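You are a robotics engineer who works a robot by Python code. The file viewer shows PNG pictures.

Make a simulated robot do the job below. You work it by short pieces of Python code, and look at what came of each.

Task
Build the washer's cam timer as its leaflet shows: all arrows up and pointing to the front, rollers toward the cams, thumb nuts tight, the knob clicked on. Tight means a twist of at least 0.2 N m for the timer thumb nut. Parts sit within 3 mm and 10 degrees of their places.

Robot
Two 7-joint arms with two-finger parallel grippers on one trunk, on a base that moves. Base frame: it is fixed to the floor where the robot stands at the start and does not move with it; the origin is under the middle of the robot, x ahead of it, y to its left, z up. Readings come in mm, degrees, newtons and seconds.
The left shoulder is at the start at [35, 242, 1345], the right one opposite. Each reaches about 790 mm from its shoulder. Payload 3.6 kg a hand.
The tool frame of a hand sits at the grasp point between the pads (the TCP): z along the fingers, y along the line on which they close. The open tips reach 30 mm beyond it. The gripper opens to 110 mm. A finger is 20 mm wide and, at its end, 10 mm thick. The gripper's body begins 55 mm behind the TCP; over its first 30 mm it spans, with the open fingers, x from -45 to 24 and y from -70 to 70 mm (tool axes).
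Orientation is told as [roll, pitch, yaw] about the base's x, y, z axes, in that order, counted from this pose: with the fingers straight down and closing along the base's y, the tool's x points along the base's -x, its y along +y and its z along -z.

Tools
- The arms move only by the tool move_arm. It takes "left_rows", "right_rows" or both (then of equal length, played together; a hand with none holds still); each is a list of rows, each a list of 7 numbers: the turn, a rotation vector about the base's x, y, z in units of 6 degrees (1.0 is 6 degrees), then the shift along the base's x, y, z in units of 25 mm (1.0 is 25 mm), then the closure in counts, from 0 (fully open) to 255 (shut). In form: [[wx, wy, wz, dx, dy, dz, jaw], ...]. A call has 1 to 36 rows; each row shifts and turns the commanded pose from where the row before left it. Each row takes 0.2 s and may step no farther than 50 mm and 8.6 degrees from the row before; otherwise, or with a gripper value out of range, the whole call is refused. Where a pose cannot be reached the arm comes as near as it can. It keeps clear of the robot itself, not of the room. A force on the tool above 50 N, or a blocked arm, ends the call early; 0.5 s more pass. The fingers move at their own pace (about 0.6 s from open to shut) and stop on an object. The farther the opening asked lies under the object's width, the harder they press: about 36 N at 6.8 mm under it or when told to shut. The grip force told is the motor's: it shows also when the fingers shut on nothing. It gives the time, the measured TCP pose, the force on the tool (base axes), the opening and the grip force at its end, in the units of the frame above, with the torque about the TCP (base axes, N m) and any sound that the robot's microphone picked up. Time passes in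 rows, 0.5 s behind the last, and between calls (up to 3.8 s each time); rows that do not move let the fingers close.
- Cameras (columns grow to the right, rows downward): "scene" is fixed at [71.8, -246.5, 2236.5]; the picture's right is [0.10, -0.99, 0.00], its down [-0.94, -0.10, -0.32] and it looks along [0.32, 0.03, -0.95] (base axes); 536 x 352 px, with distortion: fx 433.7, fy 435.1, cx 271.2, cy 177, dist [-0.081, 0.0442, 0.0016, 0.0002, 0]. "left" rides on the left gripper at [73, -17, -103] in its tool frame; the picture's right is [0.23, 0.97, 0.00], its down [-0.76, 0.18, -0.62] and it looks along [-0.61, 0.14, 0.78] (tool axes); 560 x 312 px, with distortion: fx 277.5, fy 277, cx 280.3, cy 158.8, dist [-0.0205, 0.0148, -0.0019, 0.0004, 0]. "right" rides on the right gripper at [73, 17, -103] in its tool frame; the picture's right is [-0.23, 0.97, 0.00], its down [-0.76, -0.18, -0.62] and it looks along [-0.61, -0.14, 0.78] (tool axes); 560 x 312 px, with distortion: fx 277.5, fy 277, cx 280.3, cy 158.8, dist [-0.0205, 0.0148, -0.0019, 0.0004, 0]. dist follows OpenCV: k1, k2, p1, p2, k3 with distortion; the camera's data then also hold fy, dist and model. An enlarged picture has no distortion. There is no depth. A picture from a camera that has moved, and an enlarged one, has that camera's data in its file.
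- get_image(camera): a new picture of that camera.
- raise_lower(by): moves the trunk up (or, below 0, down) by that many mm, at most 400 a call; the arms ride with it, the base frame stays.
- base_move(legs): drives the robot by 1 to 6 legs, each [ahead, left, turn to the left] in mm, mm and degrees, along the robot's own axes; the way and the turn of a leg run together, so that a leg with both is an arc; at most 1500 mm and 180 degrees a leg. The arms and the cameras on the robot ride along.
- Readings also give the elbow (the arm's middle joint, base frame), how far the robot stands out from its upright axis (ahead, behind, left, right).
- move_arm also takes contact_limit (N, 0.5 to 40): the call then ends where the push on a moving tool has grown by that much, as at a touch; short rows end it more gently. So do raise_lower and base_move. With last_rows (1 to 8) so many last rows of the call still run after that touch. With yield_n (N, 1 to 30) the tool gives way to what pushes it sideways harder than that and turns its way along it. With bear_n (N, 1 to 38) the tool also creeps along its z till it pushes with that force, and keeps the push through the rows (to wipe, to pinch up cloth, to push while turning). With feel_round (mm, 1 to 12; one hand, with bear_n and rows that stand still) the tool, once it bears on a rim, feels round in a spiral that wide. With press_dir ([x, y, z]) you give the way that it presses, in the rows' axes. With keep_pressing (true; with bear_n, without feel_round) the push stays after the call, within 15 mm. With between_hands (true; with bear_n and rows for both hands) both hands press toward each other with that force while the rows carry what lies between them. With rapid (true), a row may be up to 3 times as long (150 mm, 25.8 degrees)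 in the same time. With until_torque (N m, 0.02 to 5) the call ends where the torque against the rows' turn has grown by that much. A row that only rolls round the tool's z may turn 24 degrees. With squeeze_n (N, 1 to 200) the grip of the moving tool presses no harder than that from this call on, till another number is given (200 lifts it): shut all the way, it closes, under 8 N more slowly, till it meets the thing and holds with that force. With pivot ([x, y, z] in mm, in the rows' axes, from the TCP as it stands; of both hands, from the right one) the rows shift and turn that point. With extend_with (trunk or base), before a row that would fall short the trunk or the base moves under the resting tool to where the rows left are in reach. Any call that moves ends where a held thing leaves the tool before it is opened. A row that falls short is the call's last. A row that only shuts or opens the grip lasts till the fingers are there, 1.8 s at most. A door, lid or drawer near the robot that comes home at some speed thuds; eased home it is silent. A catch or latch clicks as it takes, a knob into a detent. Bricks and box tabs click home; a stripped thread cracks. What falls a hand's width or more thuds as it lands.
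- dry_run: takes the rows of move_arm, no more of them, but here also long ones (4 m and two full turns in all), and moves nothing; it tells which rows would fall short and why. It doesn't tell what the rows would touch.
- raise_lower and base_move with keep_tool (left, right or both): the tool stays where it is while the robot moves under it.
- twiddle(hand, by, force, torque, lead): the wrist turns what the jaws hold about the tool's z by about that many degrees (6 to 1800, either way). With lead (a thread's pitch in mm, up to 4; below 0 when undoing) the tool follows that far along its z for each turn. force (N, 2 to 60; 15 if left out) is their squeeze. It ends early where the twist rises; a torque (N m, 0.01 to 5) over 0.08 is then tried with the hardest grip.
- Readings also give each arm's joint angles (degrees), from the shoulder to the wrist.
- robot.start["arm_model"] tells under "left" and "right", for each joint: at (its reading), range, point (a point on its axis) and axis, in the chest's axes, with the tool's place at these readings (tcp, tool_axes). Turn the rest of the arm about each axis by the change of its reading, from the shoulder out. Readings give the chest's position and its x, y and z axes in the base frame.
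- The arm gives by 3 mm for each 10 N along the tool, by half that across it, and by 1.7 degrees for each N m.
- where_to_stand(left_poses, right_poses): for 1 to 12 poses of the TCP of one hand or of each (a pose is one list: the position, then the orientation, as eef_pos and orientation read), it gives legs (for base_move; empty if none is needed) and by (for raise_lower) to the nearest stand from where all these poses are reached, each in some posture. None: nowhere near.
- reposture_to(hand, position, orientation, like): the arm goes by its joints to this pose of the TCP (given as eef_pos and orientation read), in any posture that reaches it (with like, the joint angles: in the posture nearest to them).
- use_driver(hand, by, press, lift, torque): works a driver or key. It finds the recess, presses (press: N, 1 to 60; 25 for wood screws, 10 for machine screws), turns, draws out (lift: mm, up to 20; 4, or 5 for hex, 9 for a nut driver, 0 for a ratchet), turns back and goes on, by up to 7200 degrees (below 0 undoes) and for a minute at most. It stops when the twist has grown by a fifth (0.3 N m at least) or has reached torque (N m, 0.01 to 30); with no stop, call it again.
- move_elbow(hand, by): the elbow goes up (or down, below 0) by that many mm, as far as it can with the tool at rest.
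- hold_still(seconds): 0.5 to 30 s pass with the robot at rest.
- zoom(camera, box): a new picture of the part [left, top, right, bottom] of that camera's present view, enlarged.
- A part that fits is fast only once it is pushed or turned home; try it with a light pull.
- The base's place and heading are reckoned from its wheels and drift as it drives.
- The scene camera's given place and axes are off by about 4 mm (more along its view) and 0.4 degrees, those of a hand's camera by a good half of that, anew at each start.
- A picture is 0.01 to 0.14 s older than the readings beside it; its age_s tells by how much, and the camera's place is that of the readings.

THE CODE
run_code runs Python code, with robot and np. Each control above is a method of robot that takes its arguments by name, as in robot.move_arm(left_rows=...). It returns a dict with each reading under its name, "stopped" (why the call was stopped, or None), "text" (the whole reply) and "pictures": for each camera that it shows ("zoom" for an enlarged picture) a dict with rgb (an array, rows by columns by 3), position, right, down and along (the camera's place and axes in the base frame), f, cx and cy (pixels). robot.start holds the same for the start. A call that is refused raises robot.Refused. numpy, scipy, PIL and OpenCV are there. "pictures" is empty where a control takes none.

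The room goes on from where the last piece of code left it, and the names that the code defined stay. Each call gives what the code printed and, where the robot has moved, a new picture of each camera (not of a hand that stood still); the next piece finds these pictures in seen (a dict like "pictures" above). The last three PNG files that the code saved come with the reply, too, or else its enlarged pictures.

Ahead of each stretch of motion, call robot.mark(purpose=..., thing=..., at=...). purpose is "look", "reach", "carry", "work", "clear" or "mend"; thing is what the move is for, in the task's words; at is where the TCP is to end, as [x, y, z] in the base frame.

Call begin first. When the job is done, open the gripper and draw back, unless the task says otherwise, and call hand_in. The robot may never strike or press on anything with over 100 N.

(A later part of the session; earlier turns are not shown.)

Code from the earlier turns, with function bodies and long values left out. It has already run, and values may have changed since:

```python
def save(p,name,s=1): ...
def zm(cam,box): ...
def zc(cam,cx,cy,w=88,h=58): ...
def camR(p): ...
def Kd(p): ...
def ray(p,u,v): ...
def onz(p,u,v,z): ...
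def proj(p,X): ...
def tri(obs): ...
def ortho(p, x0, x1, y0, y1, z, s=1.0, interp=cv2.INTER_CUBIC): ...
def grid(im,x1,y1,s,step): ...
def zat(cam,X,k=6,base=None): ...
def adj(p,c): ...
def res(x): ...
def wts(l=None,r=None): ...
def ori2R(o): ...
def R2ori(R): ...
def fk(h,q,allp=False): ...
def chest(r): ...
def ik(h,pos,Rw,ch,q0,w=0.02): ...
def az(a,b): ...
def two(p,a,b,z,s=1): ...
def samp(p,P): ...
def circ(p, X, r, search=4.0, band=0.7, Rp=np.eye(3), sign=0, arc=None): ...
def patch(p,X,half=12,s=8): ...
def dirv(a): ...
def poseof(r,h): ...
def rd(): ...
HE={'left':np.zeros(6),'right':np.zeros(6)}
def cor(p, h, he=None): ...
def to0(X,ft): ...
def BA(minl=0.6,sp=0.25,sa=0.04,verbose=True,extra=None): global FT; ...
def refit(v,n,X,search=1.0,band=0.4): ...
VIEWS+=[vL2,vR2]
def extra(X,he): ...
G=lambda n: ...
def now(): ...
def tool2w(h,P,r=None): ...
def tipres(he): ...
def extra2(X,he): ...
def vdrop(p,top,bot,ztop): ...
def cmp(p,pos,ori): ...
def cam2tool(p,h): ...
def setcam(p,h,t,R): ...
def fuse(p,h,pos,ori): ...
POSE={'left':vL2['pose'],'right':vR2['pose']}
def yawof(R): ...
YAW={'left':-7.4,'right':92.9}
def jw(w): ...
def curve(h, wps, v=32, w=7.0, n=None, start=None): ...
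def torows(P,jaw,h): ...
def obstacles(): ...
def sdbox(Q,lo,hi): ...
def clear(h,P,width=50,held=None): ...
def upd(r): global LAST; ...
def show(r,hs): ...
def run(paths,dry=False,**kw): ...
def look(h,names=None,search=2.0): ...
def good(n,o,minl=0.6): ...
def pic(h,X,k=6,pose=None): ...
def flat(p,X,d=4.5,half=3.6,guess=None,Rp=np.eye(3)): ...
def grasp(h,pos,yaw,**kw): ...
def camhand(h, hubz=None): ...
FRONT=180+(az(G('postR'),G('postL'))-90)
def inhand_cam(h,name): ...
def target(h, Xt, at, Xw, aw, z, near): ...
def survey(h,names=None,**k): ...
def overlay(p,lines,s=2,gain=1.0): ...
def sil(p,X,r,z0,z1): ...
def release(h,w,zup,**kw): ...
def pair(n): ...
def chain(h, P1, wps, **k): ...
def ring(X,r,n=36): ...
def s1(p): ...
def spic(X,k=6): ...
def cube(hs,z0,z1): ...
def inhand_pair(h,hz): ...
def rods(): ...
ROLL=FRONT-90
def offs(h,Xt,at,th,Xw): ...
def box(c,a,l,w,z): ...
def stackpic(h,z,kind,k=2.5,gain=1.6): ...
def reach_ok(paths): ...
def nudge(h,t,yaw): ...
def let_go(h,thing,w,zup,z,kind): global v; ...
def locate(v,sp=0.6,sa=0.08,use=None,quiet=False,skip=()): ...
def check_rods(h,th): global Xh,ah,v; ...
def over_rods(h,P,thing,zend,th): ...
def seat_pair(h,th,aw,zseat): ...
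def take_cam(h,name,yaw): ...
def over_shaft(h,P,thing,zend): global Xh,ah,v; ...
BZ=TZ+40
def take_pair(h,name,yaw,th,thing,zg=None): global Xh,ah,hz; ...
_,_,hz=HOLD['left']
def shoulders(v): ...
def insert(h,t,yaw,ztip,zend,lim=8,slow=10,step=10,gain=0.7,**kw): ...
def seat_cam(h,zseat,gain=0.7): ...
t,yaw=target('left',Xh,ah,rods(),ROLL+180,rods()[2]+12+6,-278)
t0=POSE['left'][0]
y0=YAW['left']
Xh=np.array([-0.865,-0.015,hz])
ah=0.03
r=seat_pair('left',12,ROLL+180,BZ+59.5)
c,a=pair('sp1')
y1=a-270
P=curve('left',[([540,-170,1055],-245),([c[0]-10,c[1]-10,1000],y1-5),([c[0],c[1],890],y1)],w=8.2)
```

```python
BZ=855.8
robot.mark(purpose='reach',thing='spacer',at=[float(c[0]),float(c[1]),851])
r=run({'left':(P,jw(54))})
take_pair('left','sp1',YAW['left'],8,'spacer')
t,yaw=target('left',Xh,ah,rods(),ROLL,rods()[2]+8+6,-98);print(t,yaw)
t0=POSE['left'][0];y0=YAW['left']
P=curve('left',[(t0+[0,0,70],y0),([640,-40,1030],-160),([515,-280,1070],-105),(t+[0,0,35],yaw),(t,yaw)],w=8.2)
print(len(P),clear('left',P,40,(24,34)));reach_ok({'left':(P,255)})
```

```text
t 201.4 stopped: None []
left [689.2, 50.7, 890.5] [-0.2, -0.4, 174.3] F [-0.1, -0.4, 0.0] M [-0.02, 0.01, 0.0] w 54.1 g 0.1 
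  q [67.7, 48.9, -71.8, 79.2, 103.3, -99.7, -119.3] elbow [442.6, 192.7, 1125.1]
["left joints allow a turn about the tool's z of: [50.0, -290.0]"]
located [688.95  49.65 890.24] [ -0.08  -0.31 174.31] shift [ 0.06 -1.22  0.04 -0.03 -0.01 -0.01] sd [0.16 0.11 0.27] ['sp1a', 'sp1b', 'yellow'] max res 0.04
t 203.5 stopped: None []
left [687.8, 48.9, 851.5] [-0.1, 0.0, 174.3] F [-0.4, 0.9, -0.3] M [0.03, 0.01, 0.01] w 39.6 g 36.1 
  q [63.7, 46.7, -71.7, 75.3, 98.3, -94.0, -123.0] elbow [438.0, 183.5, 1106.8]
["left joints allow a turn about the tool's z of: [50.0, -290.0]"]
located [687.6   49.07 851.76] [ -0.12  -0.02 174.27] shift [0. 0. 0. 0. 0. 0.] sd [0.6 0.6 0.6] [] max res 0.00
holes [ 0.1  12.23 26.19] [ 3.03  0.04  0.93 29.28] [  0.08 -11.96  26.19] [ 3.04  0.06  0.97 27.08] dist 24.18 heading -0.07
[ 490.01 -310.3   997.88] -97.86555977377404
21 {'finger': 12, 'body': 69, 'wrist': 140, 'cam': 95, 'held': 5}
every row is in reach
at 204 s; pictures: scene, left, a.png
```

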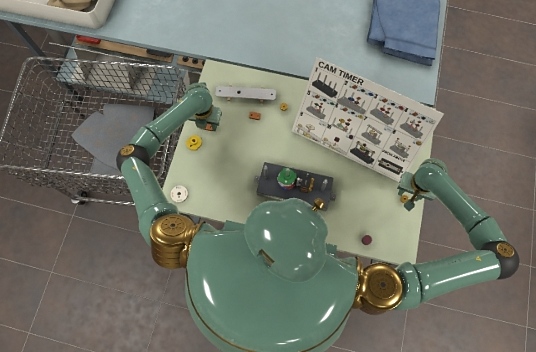

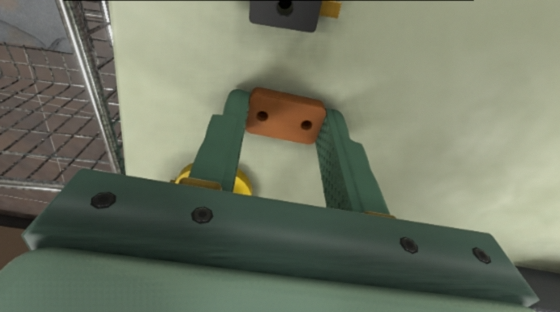

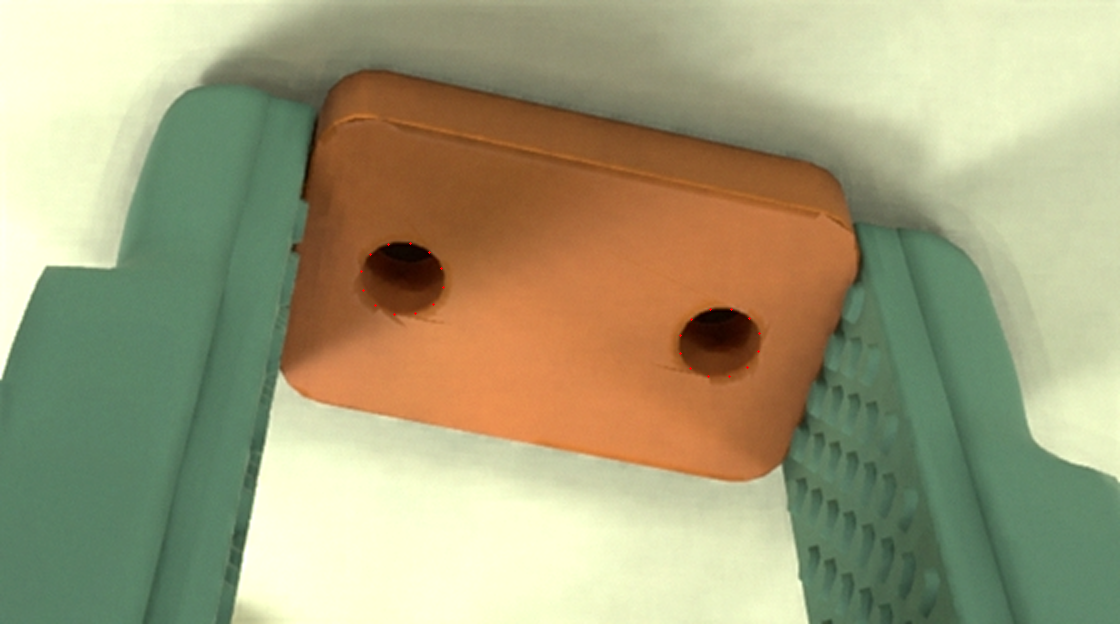

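```python
hz=25.3;Xh,ah,im=inhand_pair('left',hz)
t,yaw=target('left',Xh,ah,rods(),ROLL,rods()[2]+8+6,-98)
P=curve('left',[(t0+[0,0,70],y0),([640,-40,1030],-160),([515,-280,1070],-105),(t+[0,0,35],yaw),(t,yaw)],w=8.2)
over_rods('left',P,'spacer',BZ+72+33.3,8)
```

```text
holes [ 0.59 12.02 25.3 ] [ 3.01  0.03  0.9  30.95] [  0.57 -12.01  25.3 ] [ 3.02  0.05  0.9  28.59] dist 24.02 heading -0.04
t 207.9 stopped: None []
left [490.7, -312.0, 997.3] [0.0, 0.4, -97.6] F [-0.2, 0.0, -0.4] M [0.0, -0.03, 0.03] w 39.6 g 35.6 
  q [99.9, 6.4, -100.8, 102.5, 119.8, -95.0, 34.0] elbow [528.4, -29.1, 1240.4]
["left joints allow a turn about the tool's z of: [240.0, -190.0]"]
shaftS [ 0.08 -0.24  0.  ] 6.05 0.33
postRS [-0.09 -0.27  0.  ] 5.65 0.72
located [ 490.25 -311.34  996.72] [  0.04   0.32 -97.67] shift [ 0.    0.21 -0.08 -0.   -0.    0.02] sd [0.13 0.15 0.31] ['shaftS', 'postRS'] max res 0.06
holes [ 0.57 12.01 25.3 ] [ 3.01  0.02  0.82 38.97] [  0.55 -11.99  25.3 ] [ 3.01  0.04  0.87 39.29] dist 24.01 heading -0.03
underside - tip [ 0.23 -0.37  5.74] heading 82.36 tilt [0.04 0.32]
at 208 s; pictures: scene, left, a.png, b.png
```

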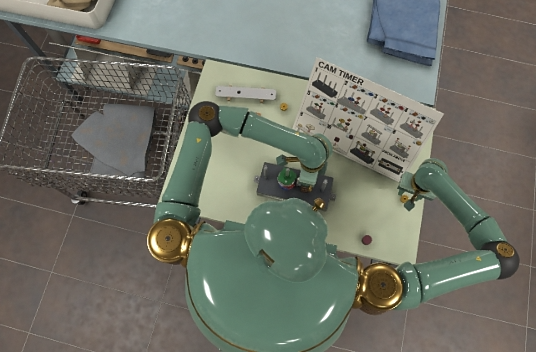

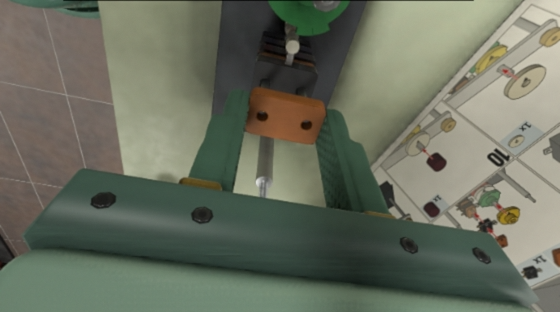

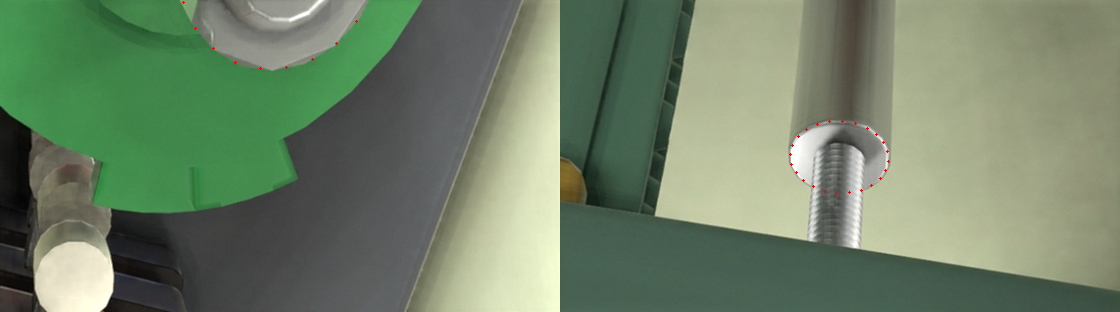

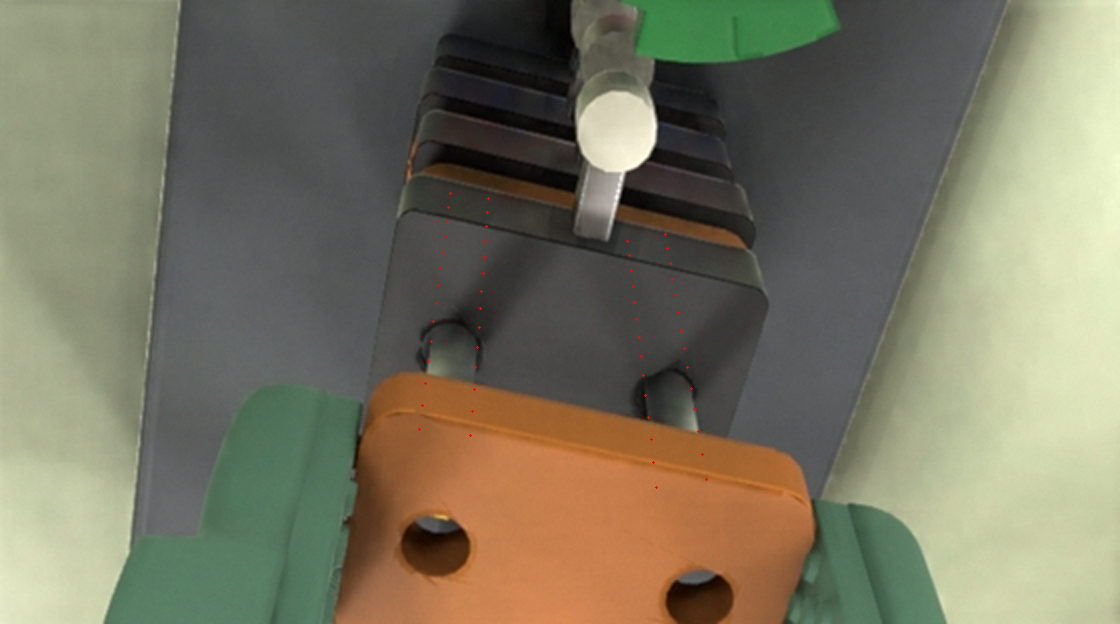

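```python
r=seat_pair('left',8,ROLL,BZ+72.3)
assert r['stopped'] is None
let_go('left','spacer',48,1030,BZ+80,'sp')
c=G('yellow');yY=-29
P=curve('left',[([520,-150,1055],-75),([c[0]-5,c[1]-10,1010],yY),([c[0],c[1],900],yY)],w=8)
print(len(P),clear('left',P,48));reach_ok({'left':(P,jw(42))})
```

```text
end 962.0999999999999
t 210.3 stopped: None []
left [489.8, -311.3, 962.0] [0.1, -0.2, -97.7] F [-2.0, -0.9, -0.4] M [0.02, 0.05, 0.0] w 39.6 g 35.2 
  q [94.7, 6.6, -101.9, 101.6, 113.8, -93.6, 33.3] elbow [523.5, -28.7, 1209.5]
["left joints allow a turn about the tool's z of: [220.0, -190.0]"]
t 211.9 stopped: None []
left [490.4, -310.5, 1029.4] [0.0, 0.2, -97.6] F [-1.1, 0.9, 0.1] M [-0.02, 0.0, -0.05] w 48.3 g 0.0 
  q [103.7, 7.1, -98.5, 103.3, 125.1, -97.5, 34.7] elbow [522.9, -25.9, 1265.1]
["left joints allow a turn about the tool's z of: [240.0, -180.0]"]
located [ 490.05 -310.21 1030.  ] [ -0.02   0.15 -97.58] shift [-0.16  0.09  0.23 -0.    0.02  0.04] sd [0.11 0.17 0.29] ['rodB', 'rodF', 'postR'] max res 0.05
19 {'finger': 22, 'body': 96, 'wrist': 172, 'cam': 127}
every row is in reach
at 212 s; pictures: scene, left, a.png
```

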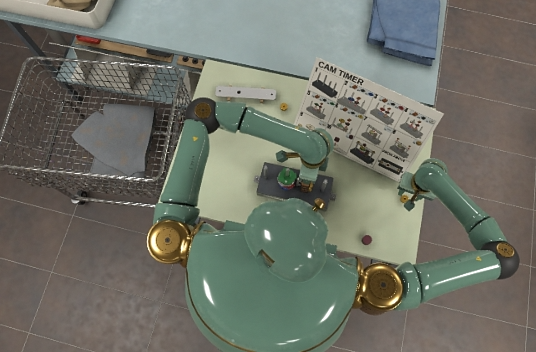

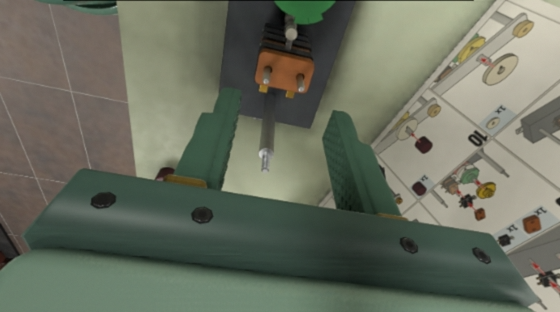

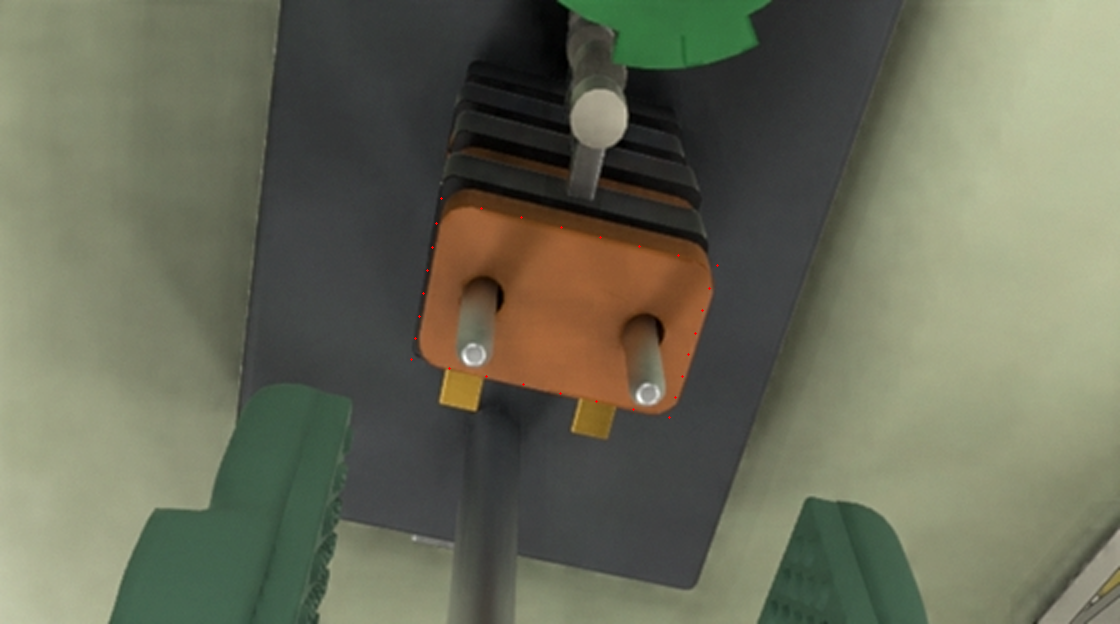

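```python
robot.mark(purpose='reach',thing='yellow cam',at=[float(c[0]),float(c[1]),859])
r=run({'left':(P,jw(42))})
v,M=look('left');locate(v);print(v['obs']['yellow']['X']-G('yellow'));save(M,'a.png')
Xh,ah=take_cam('left','yellow',yY)
```

```text
t 215.8 stopped: None []
left [626.0, 89.2, 898.7] [-0.2, -0.2, -29.4] F [-0.4, -0.5, 0.7] M [-0.01, 0.0, 0.02] w 42.5 g 0.1 
  q [91.4, 63.4, -108.2, 97.2, 107.3, -79.9, 36.0] elbow [406.7, 246.7, 1201.0]
["left joints allow a turn about the tool's z of: [210.0, -140.0]"]
located [625.49  88.54 898.76] [ -0.15  -0.19 -29.38] shift [-0.51 -0.59 -0.15 -0.01  0.01  0.  ] sd [0.26 0.14 0.55] ['yellow'] max res 0.02
[0.72 0.57 0.  ]
t 217.5 stopped: None []
left [624.1, 83.9, 860.5] [0.4, 0.2, -28.8] F [0.6, -0.4, 1.0] M [0.0, 0.01, 0.0] w 22.9 g 35.9 
  q [86.8, 60.2, -110.1, 93.5, 102.8, -73.4, 35.1] elbow [419.4, 237.7, 1191.6]
["left joints allow a turn about the tool's z of: [210.0, -140.0]"]
located [623.72  85.2  860.41] [  0.43   0.19 -28.88] shift [0. 0. 0. 0. 0. 0.] sd [0.6 0.6 0.6] [] max res 0.00
hub [ 0.37  0.06 23.  ] [12.06  0.03  0.9  23.83] bore [ 0.46 -0.01 23.  ] [ 6.41  0.01  1.   47.83] flat (1.2, 4.51, 0.009)
at 218 s; pictures: scene, left, a.png, c.png
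```

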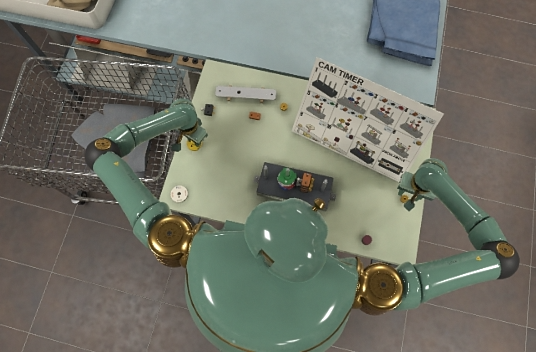

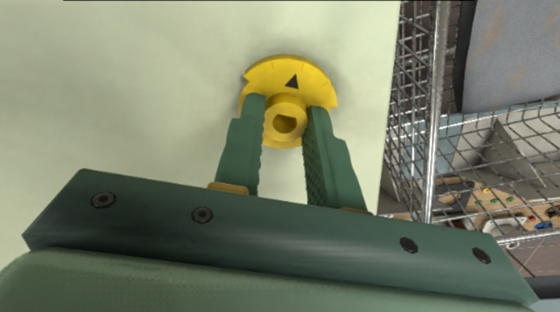

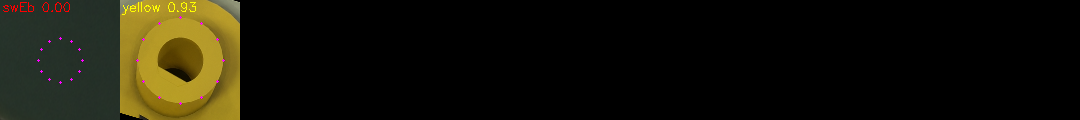

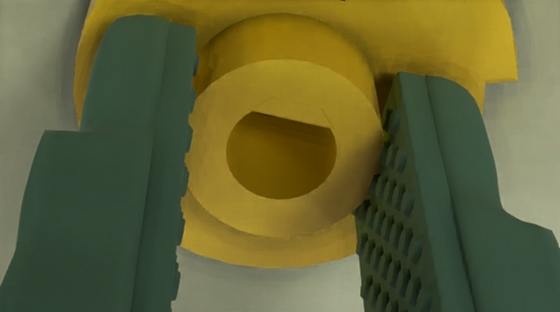

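```python
Xh,ah,p=camhand('left',23.15)
t,yaw=target('left',Xh,ah,G('shaft'),FRONT,G('shaft')[2]+20+7,-8);print(t,yaw)
t0=POSE['left'][0];y0=YAW['left']
P=curve('left',[(t0+[0,0,90],y0),([590,0,1065],-24),([510,-220,1085],-9),(t+[0,0,35],yaw),(t,yaw)],w=8)
print(len(P),clear('left',P,24,(30,43)));reach_ok({'left':(P,255)})
over_shaft('left',P,'yellow cam',980)
```

```text
hub [ 0.29  0.07 23.15] [12.06  0.03  0.88 23.34] bore [ 0.37  0.01 23.15] [ 6.42  0.01  1.   45.37] flat (1.15, 4.52, 0.008)
[ 498.94 -248.91 1040.3 ] -6.650000000000011
20 {'finger': 20, 'body': 102, 'wrist': 182, 'cam': 155, 'held': 4}
every row is in reach
t 221.7 stopped: None []
left [497.8, -249.6, 1040.6] [-0.3, 0.0, -6.6] F [-0.2, -0.3, 0.2] M [0.01, -0.02, -0.01] w 22.9 g 35.9 
  q [114.8, 16.6, -108.9, 113.1, 125.9, -84.0, 116.6] elbow [512.1, 27.1, 1320.4]
["left joints allow a turn about the tool's z of: [330.0, -100.0]"]
located [ 498.13 -248.94 1040.49] [-0.32 -0.05 -6.57] shift [ 0.39 -0.16  0.43 -0.01 -0.    0.06] sd [0.13 0.15 0.2 ] ['swEa', 'swEb', 'rodB', 'rodF', 'postR'] max res 0.13
hub [ 0.33  0.04 23.15] [11.96  0.02  0.98 35.61] bore [ 0.31  0.01 23.15] [ 6.42  0.01  1.   44.42] flat (-1.24, 4.4, 0.063)
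underside - tip [-0.75 -0.28  7.19] heading 174.67 tilt [-0.32 -0.05]
at 222 s; pictures: scene, left, b.png
```

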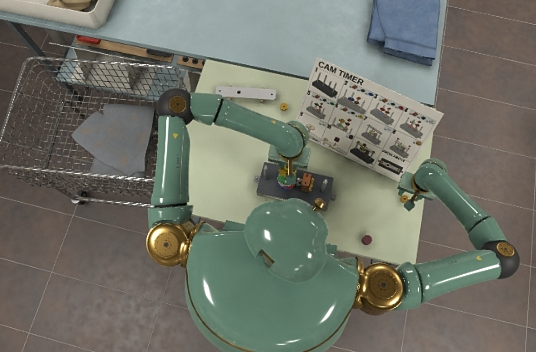

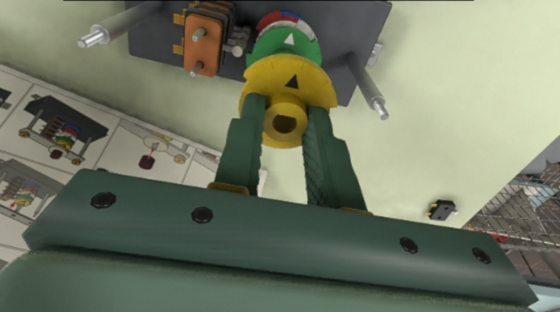

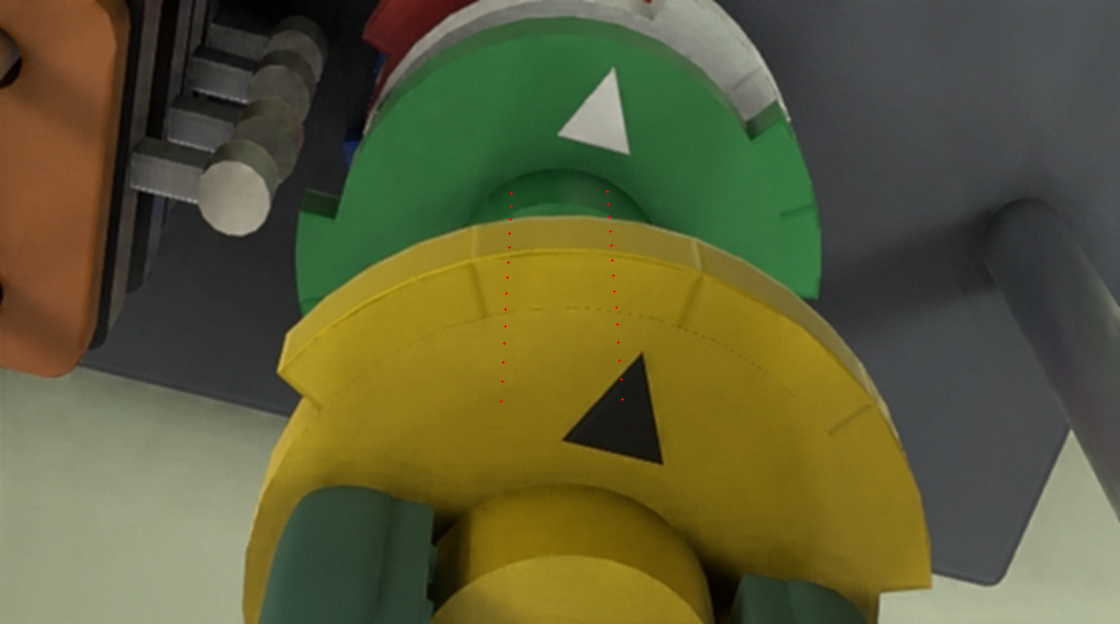

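```python
ah=1.15;offs('left',Xh,ah,20,G('shaft'))
r=seat_cam('left',BZ+80.3,0.8)
```

```text
underside - tip [-0.75 -0.28  7.19] heading 172.28 tilt [-0.32 -0.05]
end 979.9499999999999
t 225.0 stopped: None []
left [498.9, -249.6, 981.1] [-0.3, 0.0, -6.6] F [-0.2, 0.0, -0.4] M [-0.04, 0.05, -0.02] w 22.9 g 35.8 
  q [107.5, 15.2, -112.9, 111.7, 115.8, -79.7, 117.2] elbow [523.9, 18.0, 1277.9]
["left joints allow a turn about the tool's z of: [320.0, -90.0]"]
at 225 s; pictures: scene, left
```

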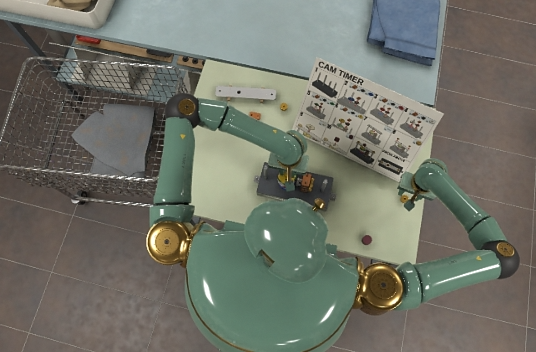

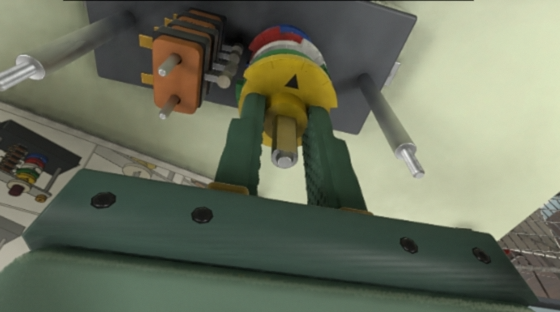

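```python
let_go('left','yellow cam',33,1038,BZ+100,'cam')
SD=BA(sp=0.55,sa=0.07,extra=extra2,verbose=False);print(HE,G('shaft'));locate(v)
c,a=pair('swE');yE=a-90;print(c,yE)
P=curve('left',[([560,-170,1060],-30),([c[0]-30,c[1]-15,990],yE+5),([c[0],c[1],930],yE),([c[0],c[1],892],yE)],w=8)
print(len(P),clear('left',P,56));reach_ok({'left':(P,jw(56))})
print(run({'left':(np.vstack([P,P[-1]-[0,0,40,0,0,0]]),jw(56))},dry=True))
```

```text
t 226.6 stopped: None []
left [499.3, -249.7, 1037.3] [0.1, -0.1, -6.6] F [-0.4, 0.5, -0.2] M [0.0, 0.02, -0.01] w 32.6 g 0.0 
  q [114.9, 16.0, -109.7, 112.7, 125.8, -83.5, 116.3] elbow [512.2, 22.2, 1321.2]
["left joints allow a turn about the tool's z of: [330.0, -100.0]"]
located [ 498.71 -248.76 1037.17] [ 0.11  0.03 -6.58] shift [-0.66  0.18  0.02 -0.03  0.06  0.06] sd [0.08 0.07 0.1 ] ['swEa', 'swEb', 'shaft', 'postL', 'rodB', 'rodF', 'postR'] max res 0.14
{'left': array([-2.  , -1.  , -0.07,  0.18, -0.11,  0.05]), 'right': array([ 0.63, -1.52, -4.88,  0.14,  0.06, -0.04])} [ 498.6  -249.02  990.32]
located [ 498.9  -248.81 1037.09] [ 0.12  0.03 -6.6 ] shift [-0.48  0.13 -0.06 -0.02  0.06  0.04] sd [0.07 0.07 0.1 ] ['swEa', 'swEb', 'shaft', 'postL', 'rodB', 'rodF', 'postR'] max res 0.05
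[754.53  55.41 829.59] -90.68254399740506
18 {'finger': 19, 'body': 99, 'wrist': 179, 'cam': 150}
every row is in reach
every row is in reach
at 227 s; pictures: scene, left, a.png
```

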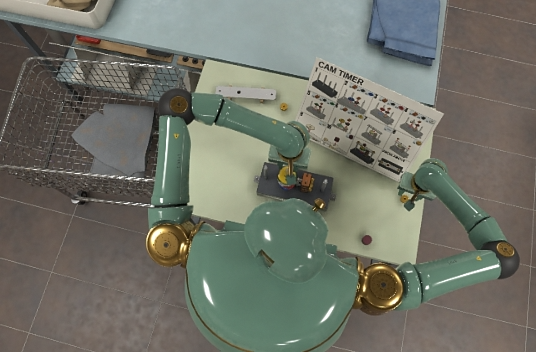

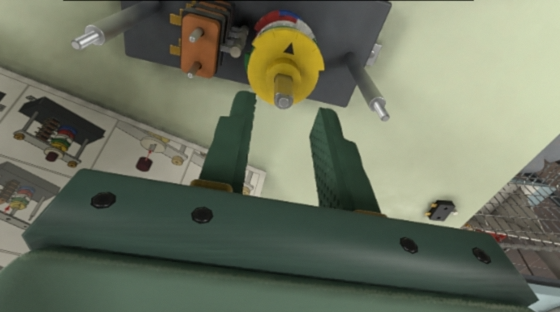

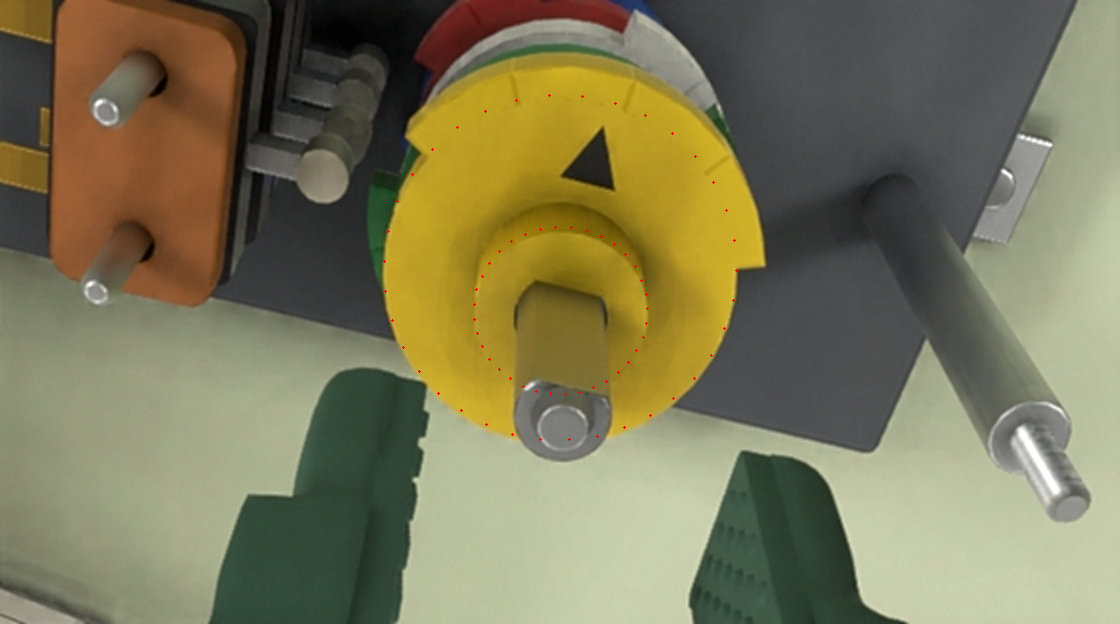

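```python
robot.mark(purpose='reach',thing='switch',at=[float(c[0]),float(c[1]),852])
r=run({'left':(P,jw(56))})
v,M=look('left');VIEWS.append(v);SD=BA(sp=0.55,sa=0.07,extra=extra2,verbose=False);save(M,'b.png');print(pair('swE'))
take_pair('left','swE',YAW['left'],12,'switch')
```

```text
t 230.5 stopped: None []
left [754.5, 56.3, 891.4] [0.2, 0.1, -90.8] F [-0.6, -0.4, 0.5] M [0.01, 0.03, 0.01] w 55.8 g 0.0 
  q [80.0, 37.9, -88.3, 53.0, 111.1, -89.8, -41.2] elbow [483.3, 138.4, 1156.3]
["left joints allow a turn about the tool's z of: [130.0, -220.0]"]
(array([754.36,  55.6 , 829.55]), np.float64(-0.9209012753342718))
located [754.57  56.48 892.  ] [  0.24   0.01 -90.78] shift [ 0.19 -0.45  0.22 -0.01 -0.    0.01] sd [0.12 0.23 0.47] ['swEa', 'swEb'] max res 0.02
t 232.8 stopped: None []
left [754.2, 55.0, 851.3] [-0.4, -0.1, -90.6] F [-0.1, -0.5, 1.0] M [0.01, 0.02, -0.01] w 39.4 g 36.2 
  q [75.8, 33.6, -87.3, 45.1, 108.9, -85.7, -46.4] elbow [488.1, 117.4, 1137.4]
["left joints allow a turn about the tool's z of: [120.0, -220.0]"]
located [754.13  54.92 852.28] [ -0.37  -0.04 -90.67] shift [-0.28 -0.77  0.46 -0.01 -0.01 -0.02] sd [0.32 0.36 0.4 ] ['plL'] max res 0.02
holes [ 0.1  12.04 22.73] [ 3.03  0.07  0.95 31.5 ] [  0.33 -12.06  22.73] [ 3.03  0.06  0.85 31.52] dist 24.10 heading 0.55
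at 233 s; pictures: scene, left, b.png, a.png
```

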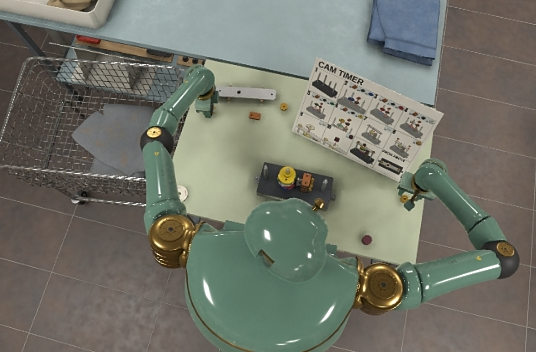

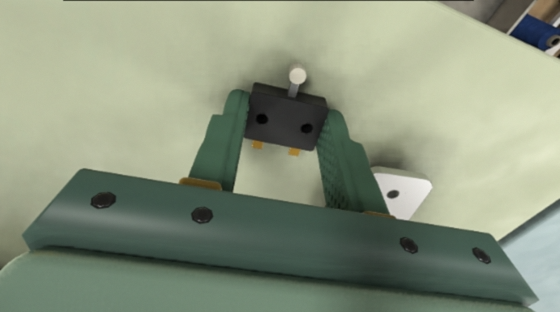

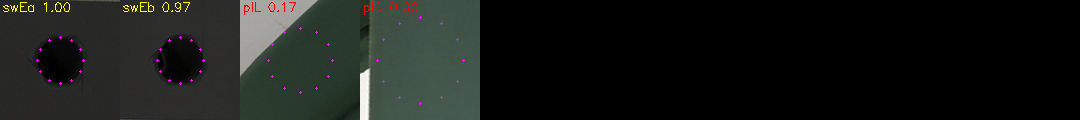

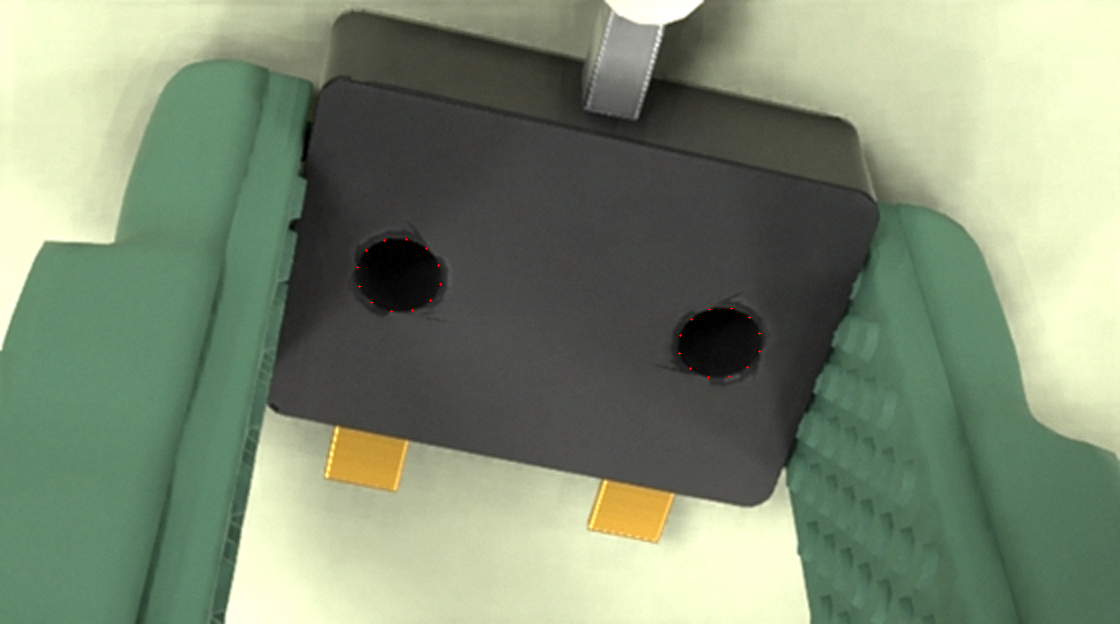

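```python
hz=22.35;Xh,ah,im=inhand_pair('left',hz)
t,yaw=target('left',Xh,ah,rods(),ROLL,rods()[2]+12+6,-98);print(t,yaw)
t0=POSE['left'][0];y0=YAW['left']
P=curve('left',[(t0+[0,0,70],y0),([670,-50,1040],-93),([520,-280,1075],yaw),(t+[0,0,45],yaw),(t,yaw)],w=8.2)
print(len(P),clear('left',P,40,(33,35)));reach_ok({'left':(P,255)})
over_rods('left',P,'switch',BZ+80+34.4,12)
```

```text
holes [ 0.35 11.94 22.35] [ 3.02  0.06  0.93 31.9 ] [  0.56 -12.08  22.35] [ 3.02  0.06  0.87 33.22] dist 24.02 heading 0.52
[ 490.2  -310.81  998.09] -97.28450834217034
22 {'finger': 12, 'body': 70, 'wrist': 140, 'cam': 95, 'held': 4}
every row is in reach
t 237.4 stopped: None []
left [491.2, -312.5, 998.5] [0.3, 0.3, -97.2] F [0.4, 0.5, 0.2] M [0.01, 0.0, -0.04] w 39.4 g 35.5 
  q [100.3, 6.6, -101.3, 102.7, 119.5, -94.2, 34.0] elbow [524.3, -31.2, 1241.9]
["left joints allow a turn about the tool's z of: [240.0, -190.0]"]
shaftS [ 0.64 -0.64  0.  ] 6.05 0.34
postRS [ 0.56 -0.37  0.  ] 5.66 0.7
located [ 491.23 -310.94  997.63] [  0.32   0.23 -97.33] shift [-0.58  0.59  0.14 -0.01  0.    0.02] sd [0.13 0.16 0.32] ['shaftS', 'postRS'] max res 0.08
holes [ 0.25 11.92 22.35] [ 3.04  0.06  0.93 31.75] [  0.48 -12.08  22.35] [ 3.03  0.06  0.67 33.14] dist 24.00 heading 0.55
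underside - tip [ 1.22 -0.12  5.54] heading 82.12 tilt [0.32 0.23]
at 237 s; pictures: scene, left, a.png, b.png
```

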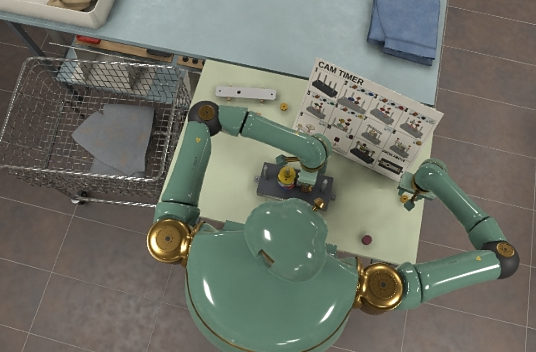

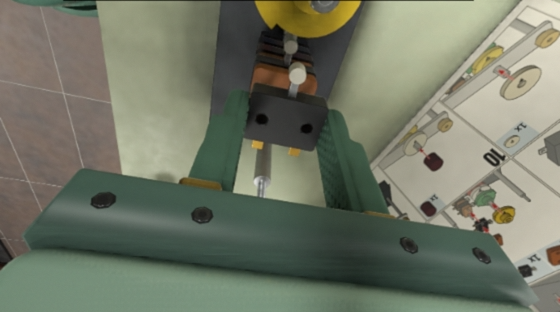

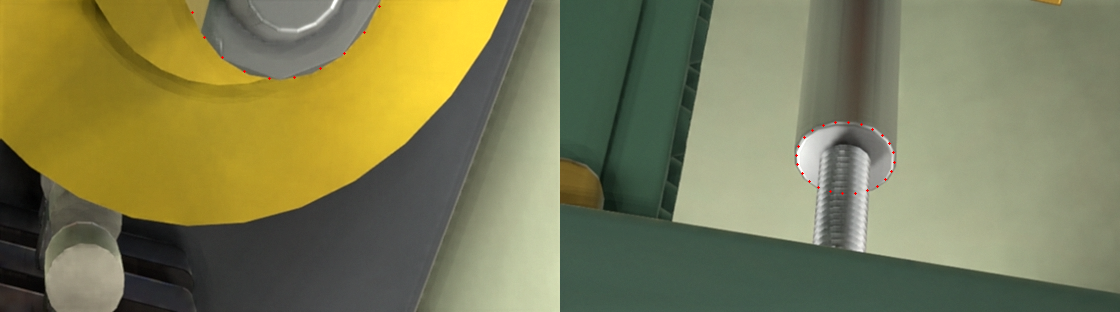

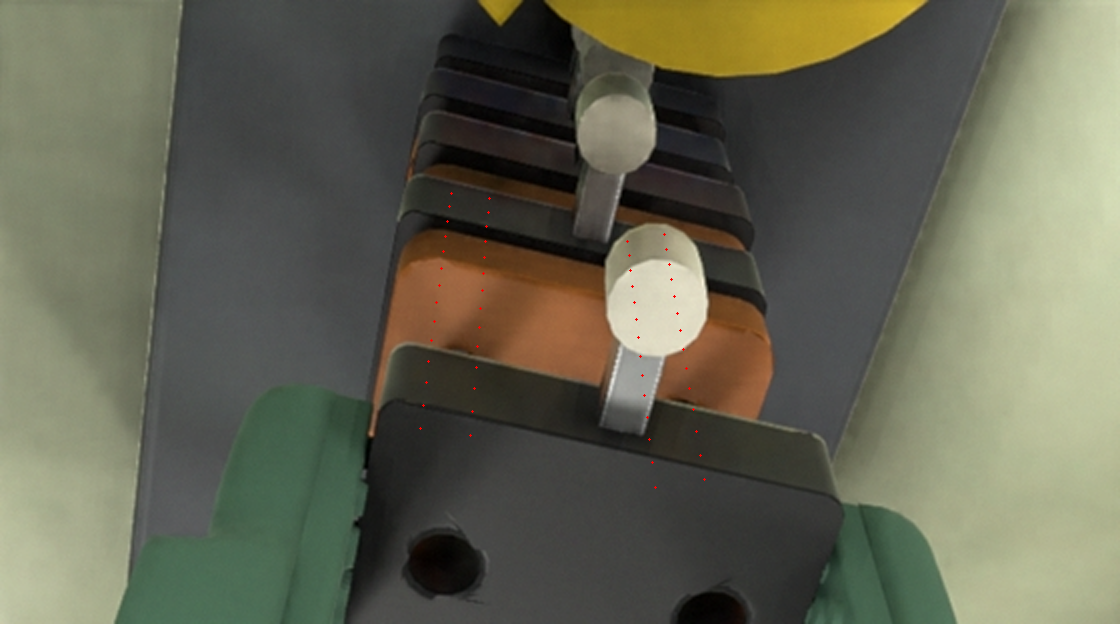

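```python
r=seat_pair('left',12,ROLL,BZ+80.3)
assert r['stopped'] is None
let_go('left','switch',48,1030,BZ+92,'sw')
c,a=pair('sp2');y2=a-90;print(c,y2)
P=curve('left',[([570,-220,1055],-65),([c[0]-25,c[1]-5,990],y2-5),([c[0],c[1],930],y2),([c[0],c[1],890],y2)],w=8.2)
print(len(P),clear('left',P,56));reach_ok({'left':(np.vstack([P,P[-1]-[0,0,40,0,0,0]]),jw(54))})
```

```text
end 971.15
t 239.5 stopped: None []
left [490.6, -311.4, 972.7] [0.2, 0.3, -97.2] F [-1.4, 0.0, 0.6] M [0.01, 0.04, 0.02] w 39.4 g 36.2 
  q [97.2, 6.2, -102.9, 101.8, 115.5, -92.6, 33.5] elbow [524.3, -30.3, 1228.3]
["left joints allow a turn about the tool's z of: [230.0, -190.0]"]
t 241.2 stopped: None []
left [489.8, -309.4, 1029.1] [-0.2, -0.5, -97.3] F [-0.2, -0.4, -0.5] M [-0.02, 0.0, 0.04] w 48.3 g 0.1 
  q [104.1, 7.4, -99.3, 103.3, 124.6, -95.5, 33.7] elbow [521.2, -24.3, 1264.0]
["left joints allow a turn about the tool's z of: [240.0, -180.0]"]
located [ 491.49 -310.18 1029.16] [ -0.15  -0.51 -97.3 ] shift [ 0.67 -0.67  0.16 -0.02 -0.    0.03] sd [0.11 0.17 0.28] ['rodB', 'rodF', 'postR'] max res 0.06
[ 747.64 -113.42  825.59] -6.308203322997315
17 {'finger': 17, 'body': 78, 'wrist': 110, 'cam': 125}
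every row is in reach
at 241 s; pictures: scene, left, a.png
```

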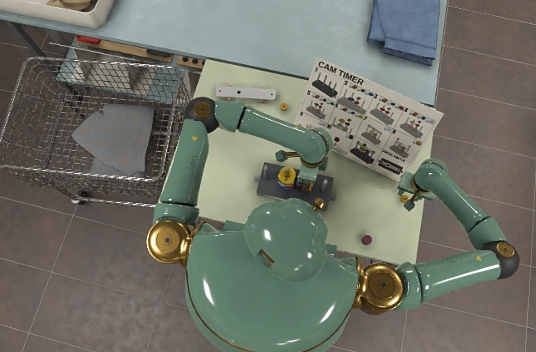

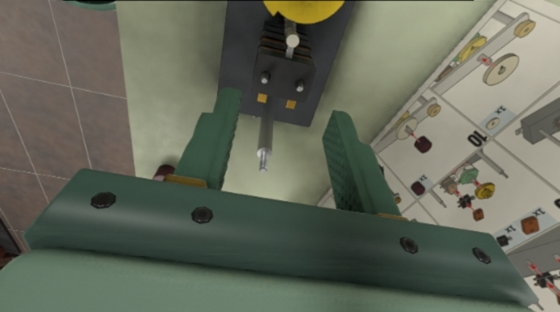

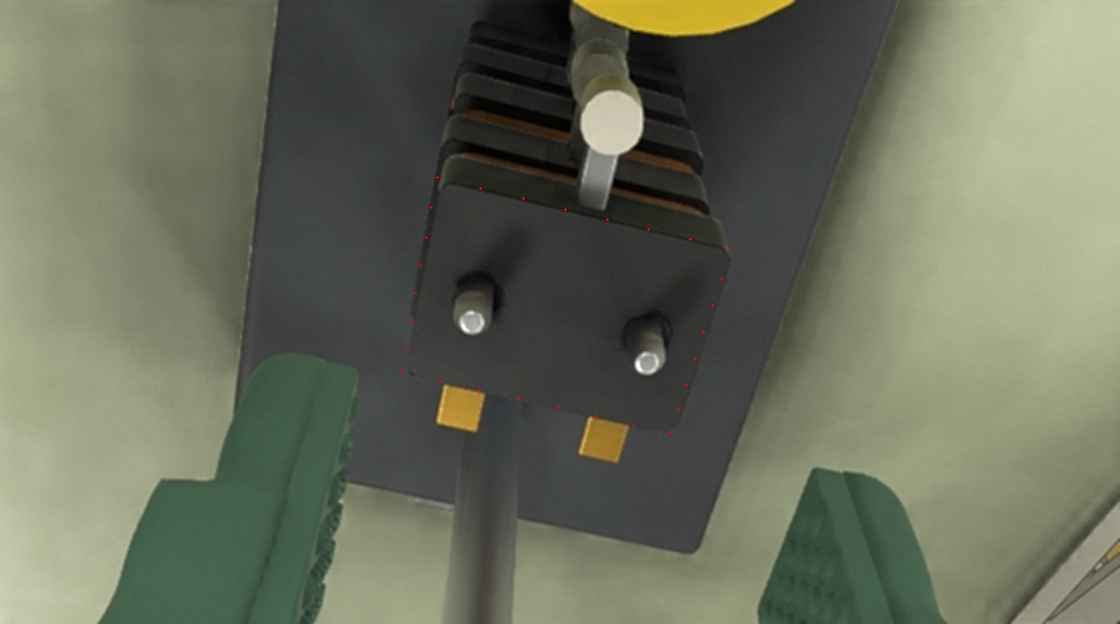

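```python
robot.mark(purpose='reach',thing='spacer',at=[float(c[0]),float(c[1]),851])
r=run({'left':(P,jw(54))})
v,M=look('left');locate(v);VIEWS.append(v);save(M,'b.png');vsp2=v
PLP=[pic('left',G('plR'),2.5),pic('left',G('plC'),2.5),pic('left',G('nutA'),3)]
save(np.vstack([np.hstack([PLP[0]['rgb'],PLP[1]['rgb']]),np.hstack([PLP[2]['rgb'],v['base']['rgb']])]),'c.png')
take_pair('left','sp2',YAW['left'],8,'spacer')
```

```text
t 244.9 stopped: None []
left [746.5, -112.2, 890.1] [0.1, 0.0, -6.7] F [1.1, 0.2, 0.4] M [-0.01, 0.02, 0.0] w 54.5 g 0.1 
  q [89.2, 19.0, -109.0, 52.3, 121.2, -81.7, 57.1] elbow [523.2, 41.8, 1180.6]
["left joints allow a turn about the tool's z of: [230.0, -130.0]"]
located [ 745.98 -112.67  889.44] [ 0.08  0.02 -6.72] shift [-0.49 -0.83  0.    0.02  0.    0.  ] sd [0.1  0.09 0.14] ['sp2a', 'sp2b', 'nutA', 'plL'] max res 0.03
located [ 745.98 -112.67  889.43] [ 0.08  0.02 -6.72] shift [-0.49 -0.83  0.    0.02  0.    0.  ] sd [0.1  0.09 0.14] ['sp2a', 'sp2b', 'nutA', 'plL'] max res 0.03
t 247.2 stopped: None []
left [748.5, -114.7, 851.7] [0.0, 0.1, -6.2] F [-0.4, -0.2, -1.4] M [-0.03, -0.03, 0.02] w 39.3 g 36.4 
  q [85.1, 15.1, -110.8, 44.3, 121.5, -77.6, 52.2] elbow [515.9, 17.6, 1153.8]
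["left joints allow a turn about the tool's z of: [230.0, -130.0]"]
located [ 747.97 -114.43  851.1 ] [-0.01  0.13 -6.21] shift [0. 0. 0. 0. 0. 0.] sd [0.6 0.6 0.6] [] max res 0.00
holes [-0.61 12.   25.51] [ 3.01  0.05  0.9  42.29] [ -0.64 -12.04  25.51] [ 3.02  0.04  0.97 46.27] dist 24.04 heading -0.08
at 247 s; pictures: scene, left, b.png, c.png, a.png
```

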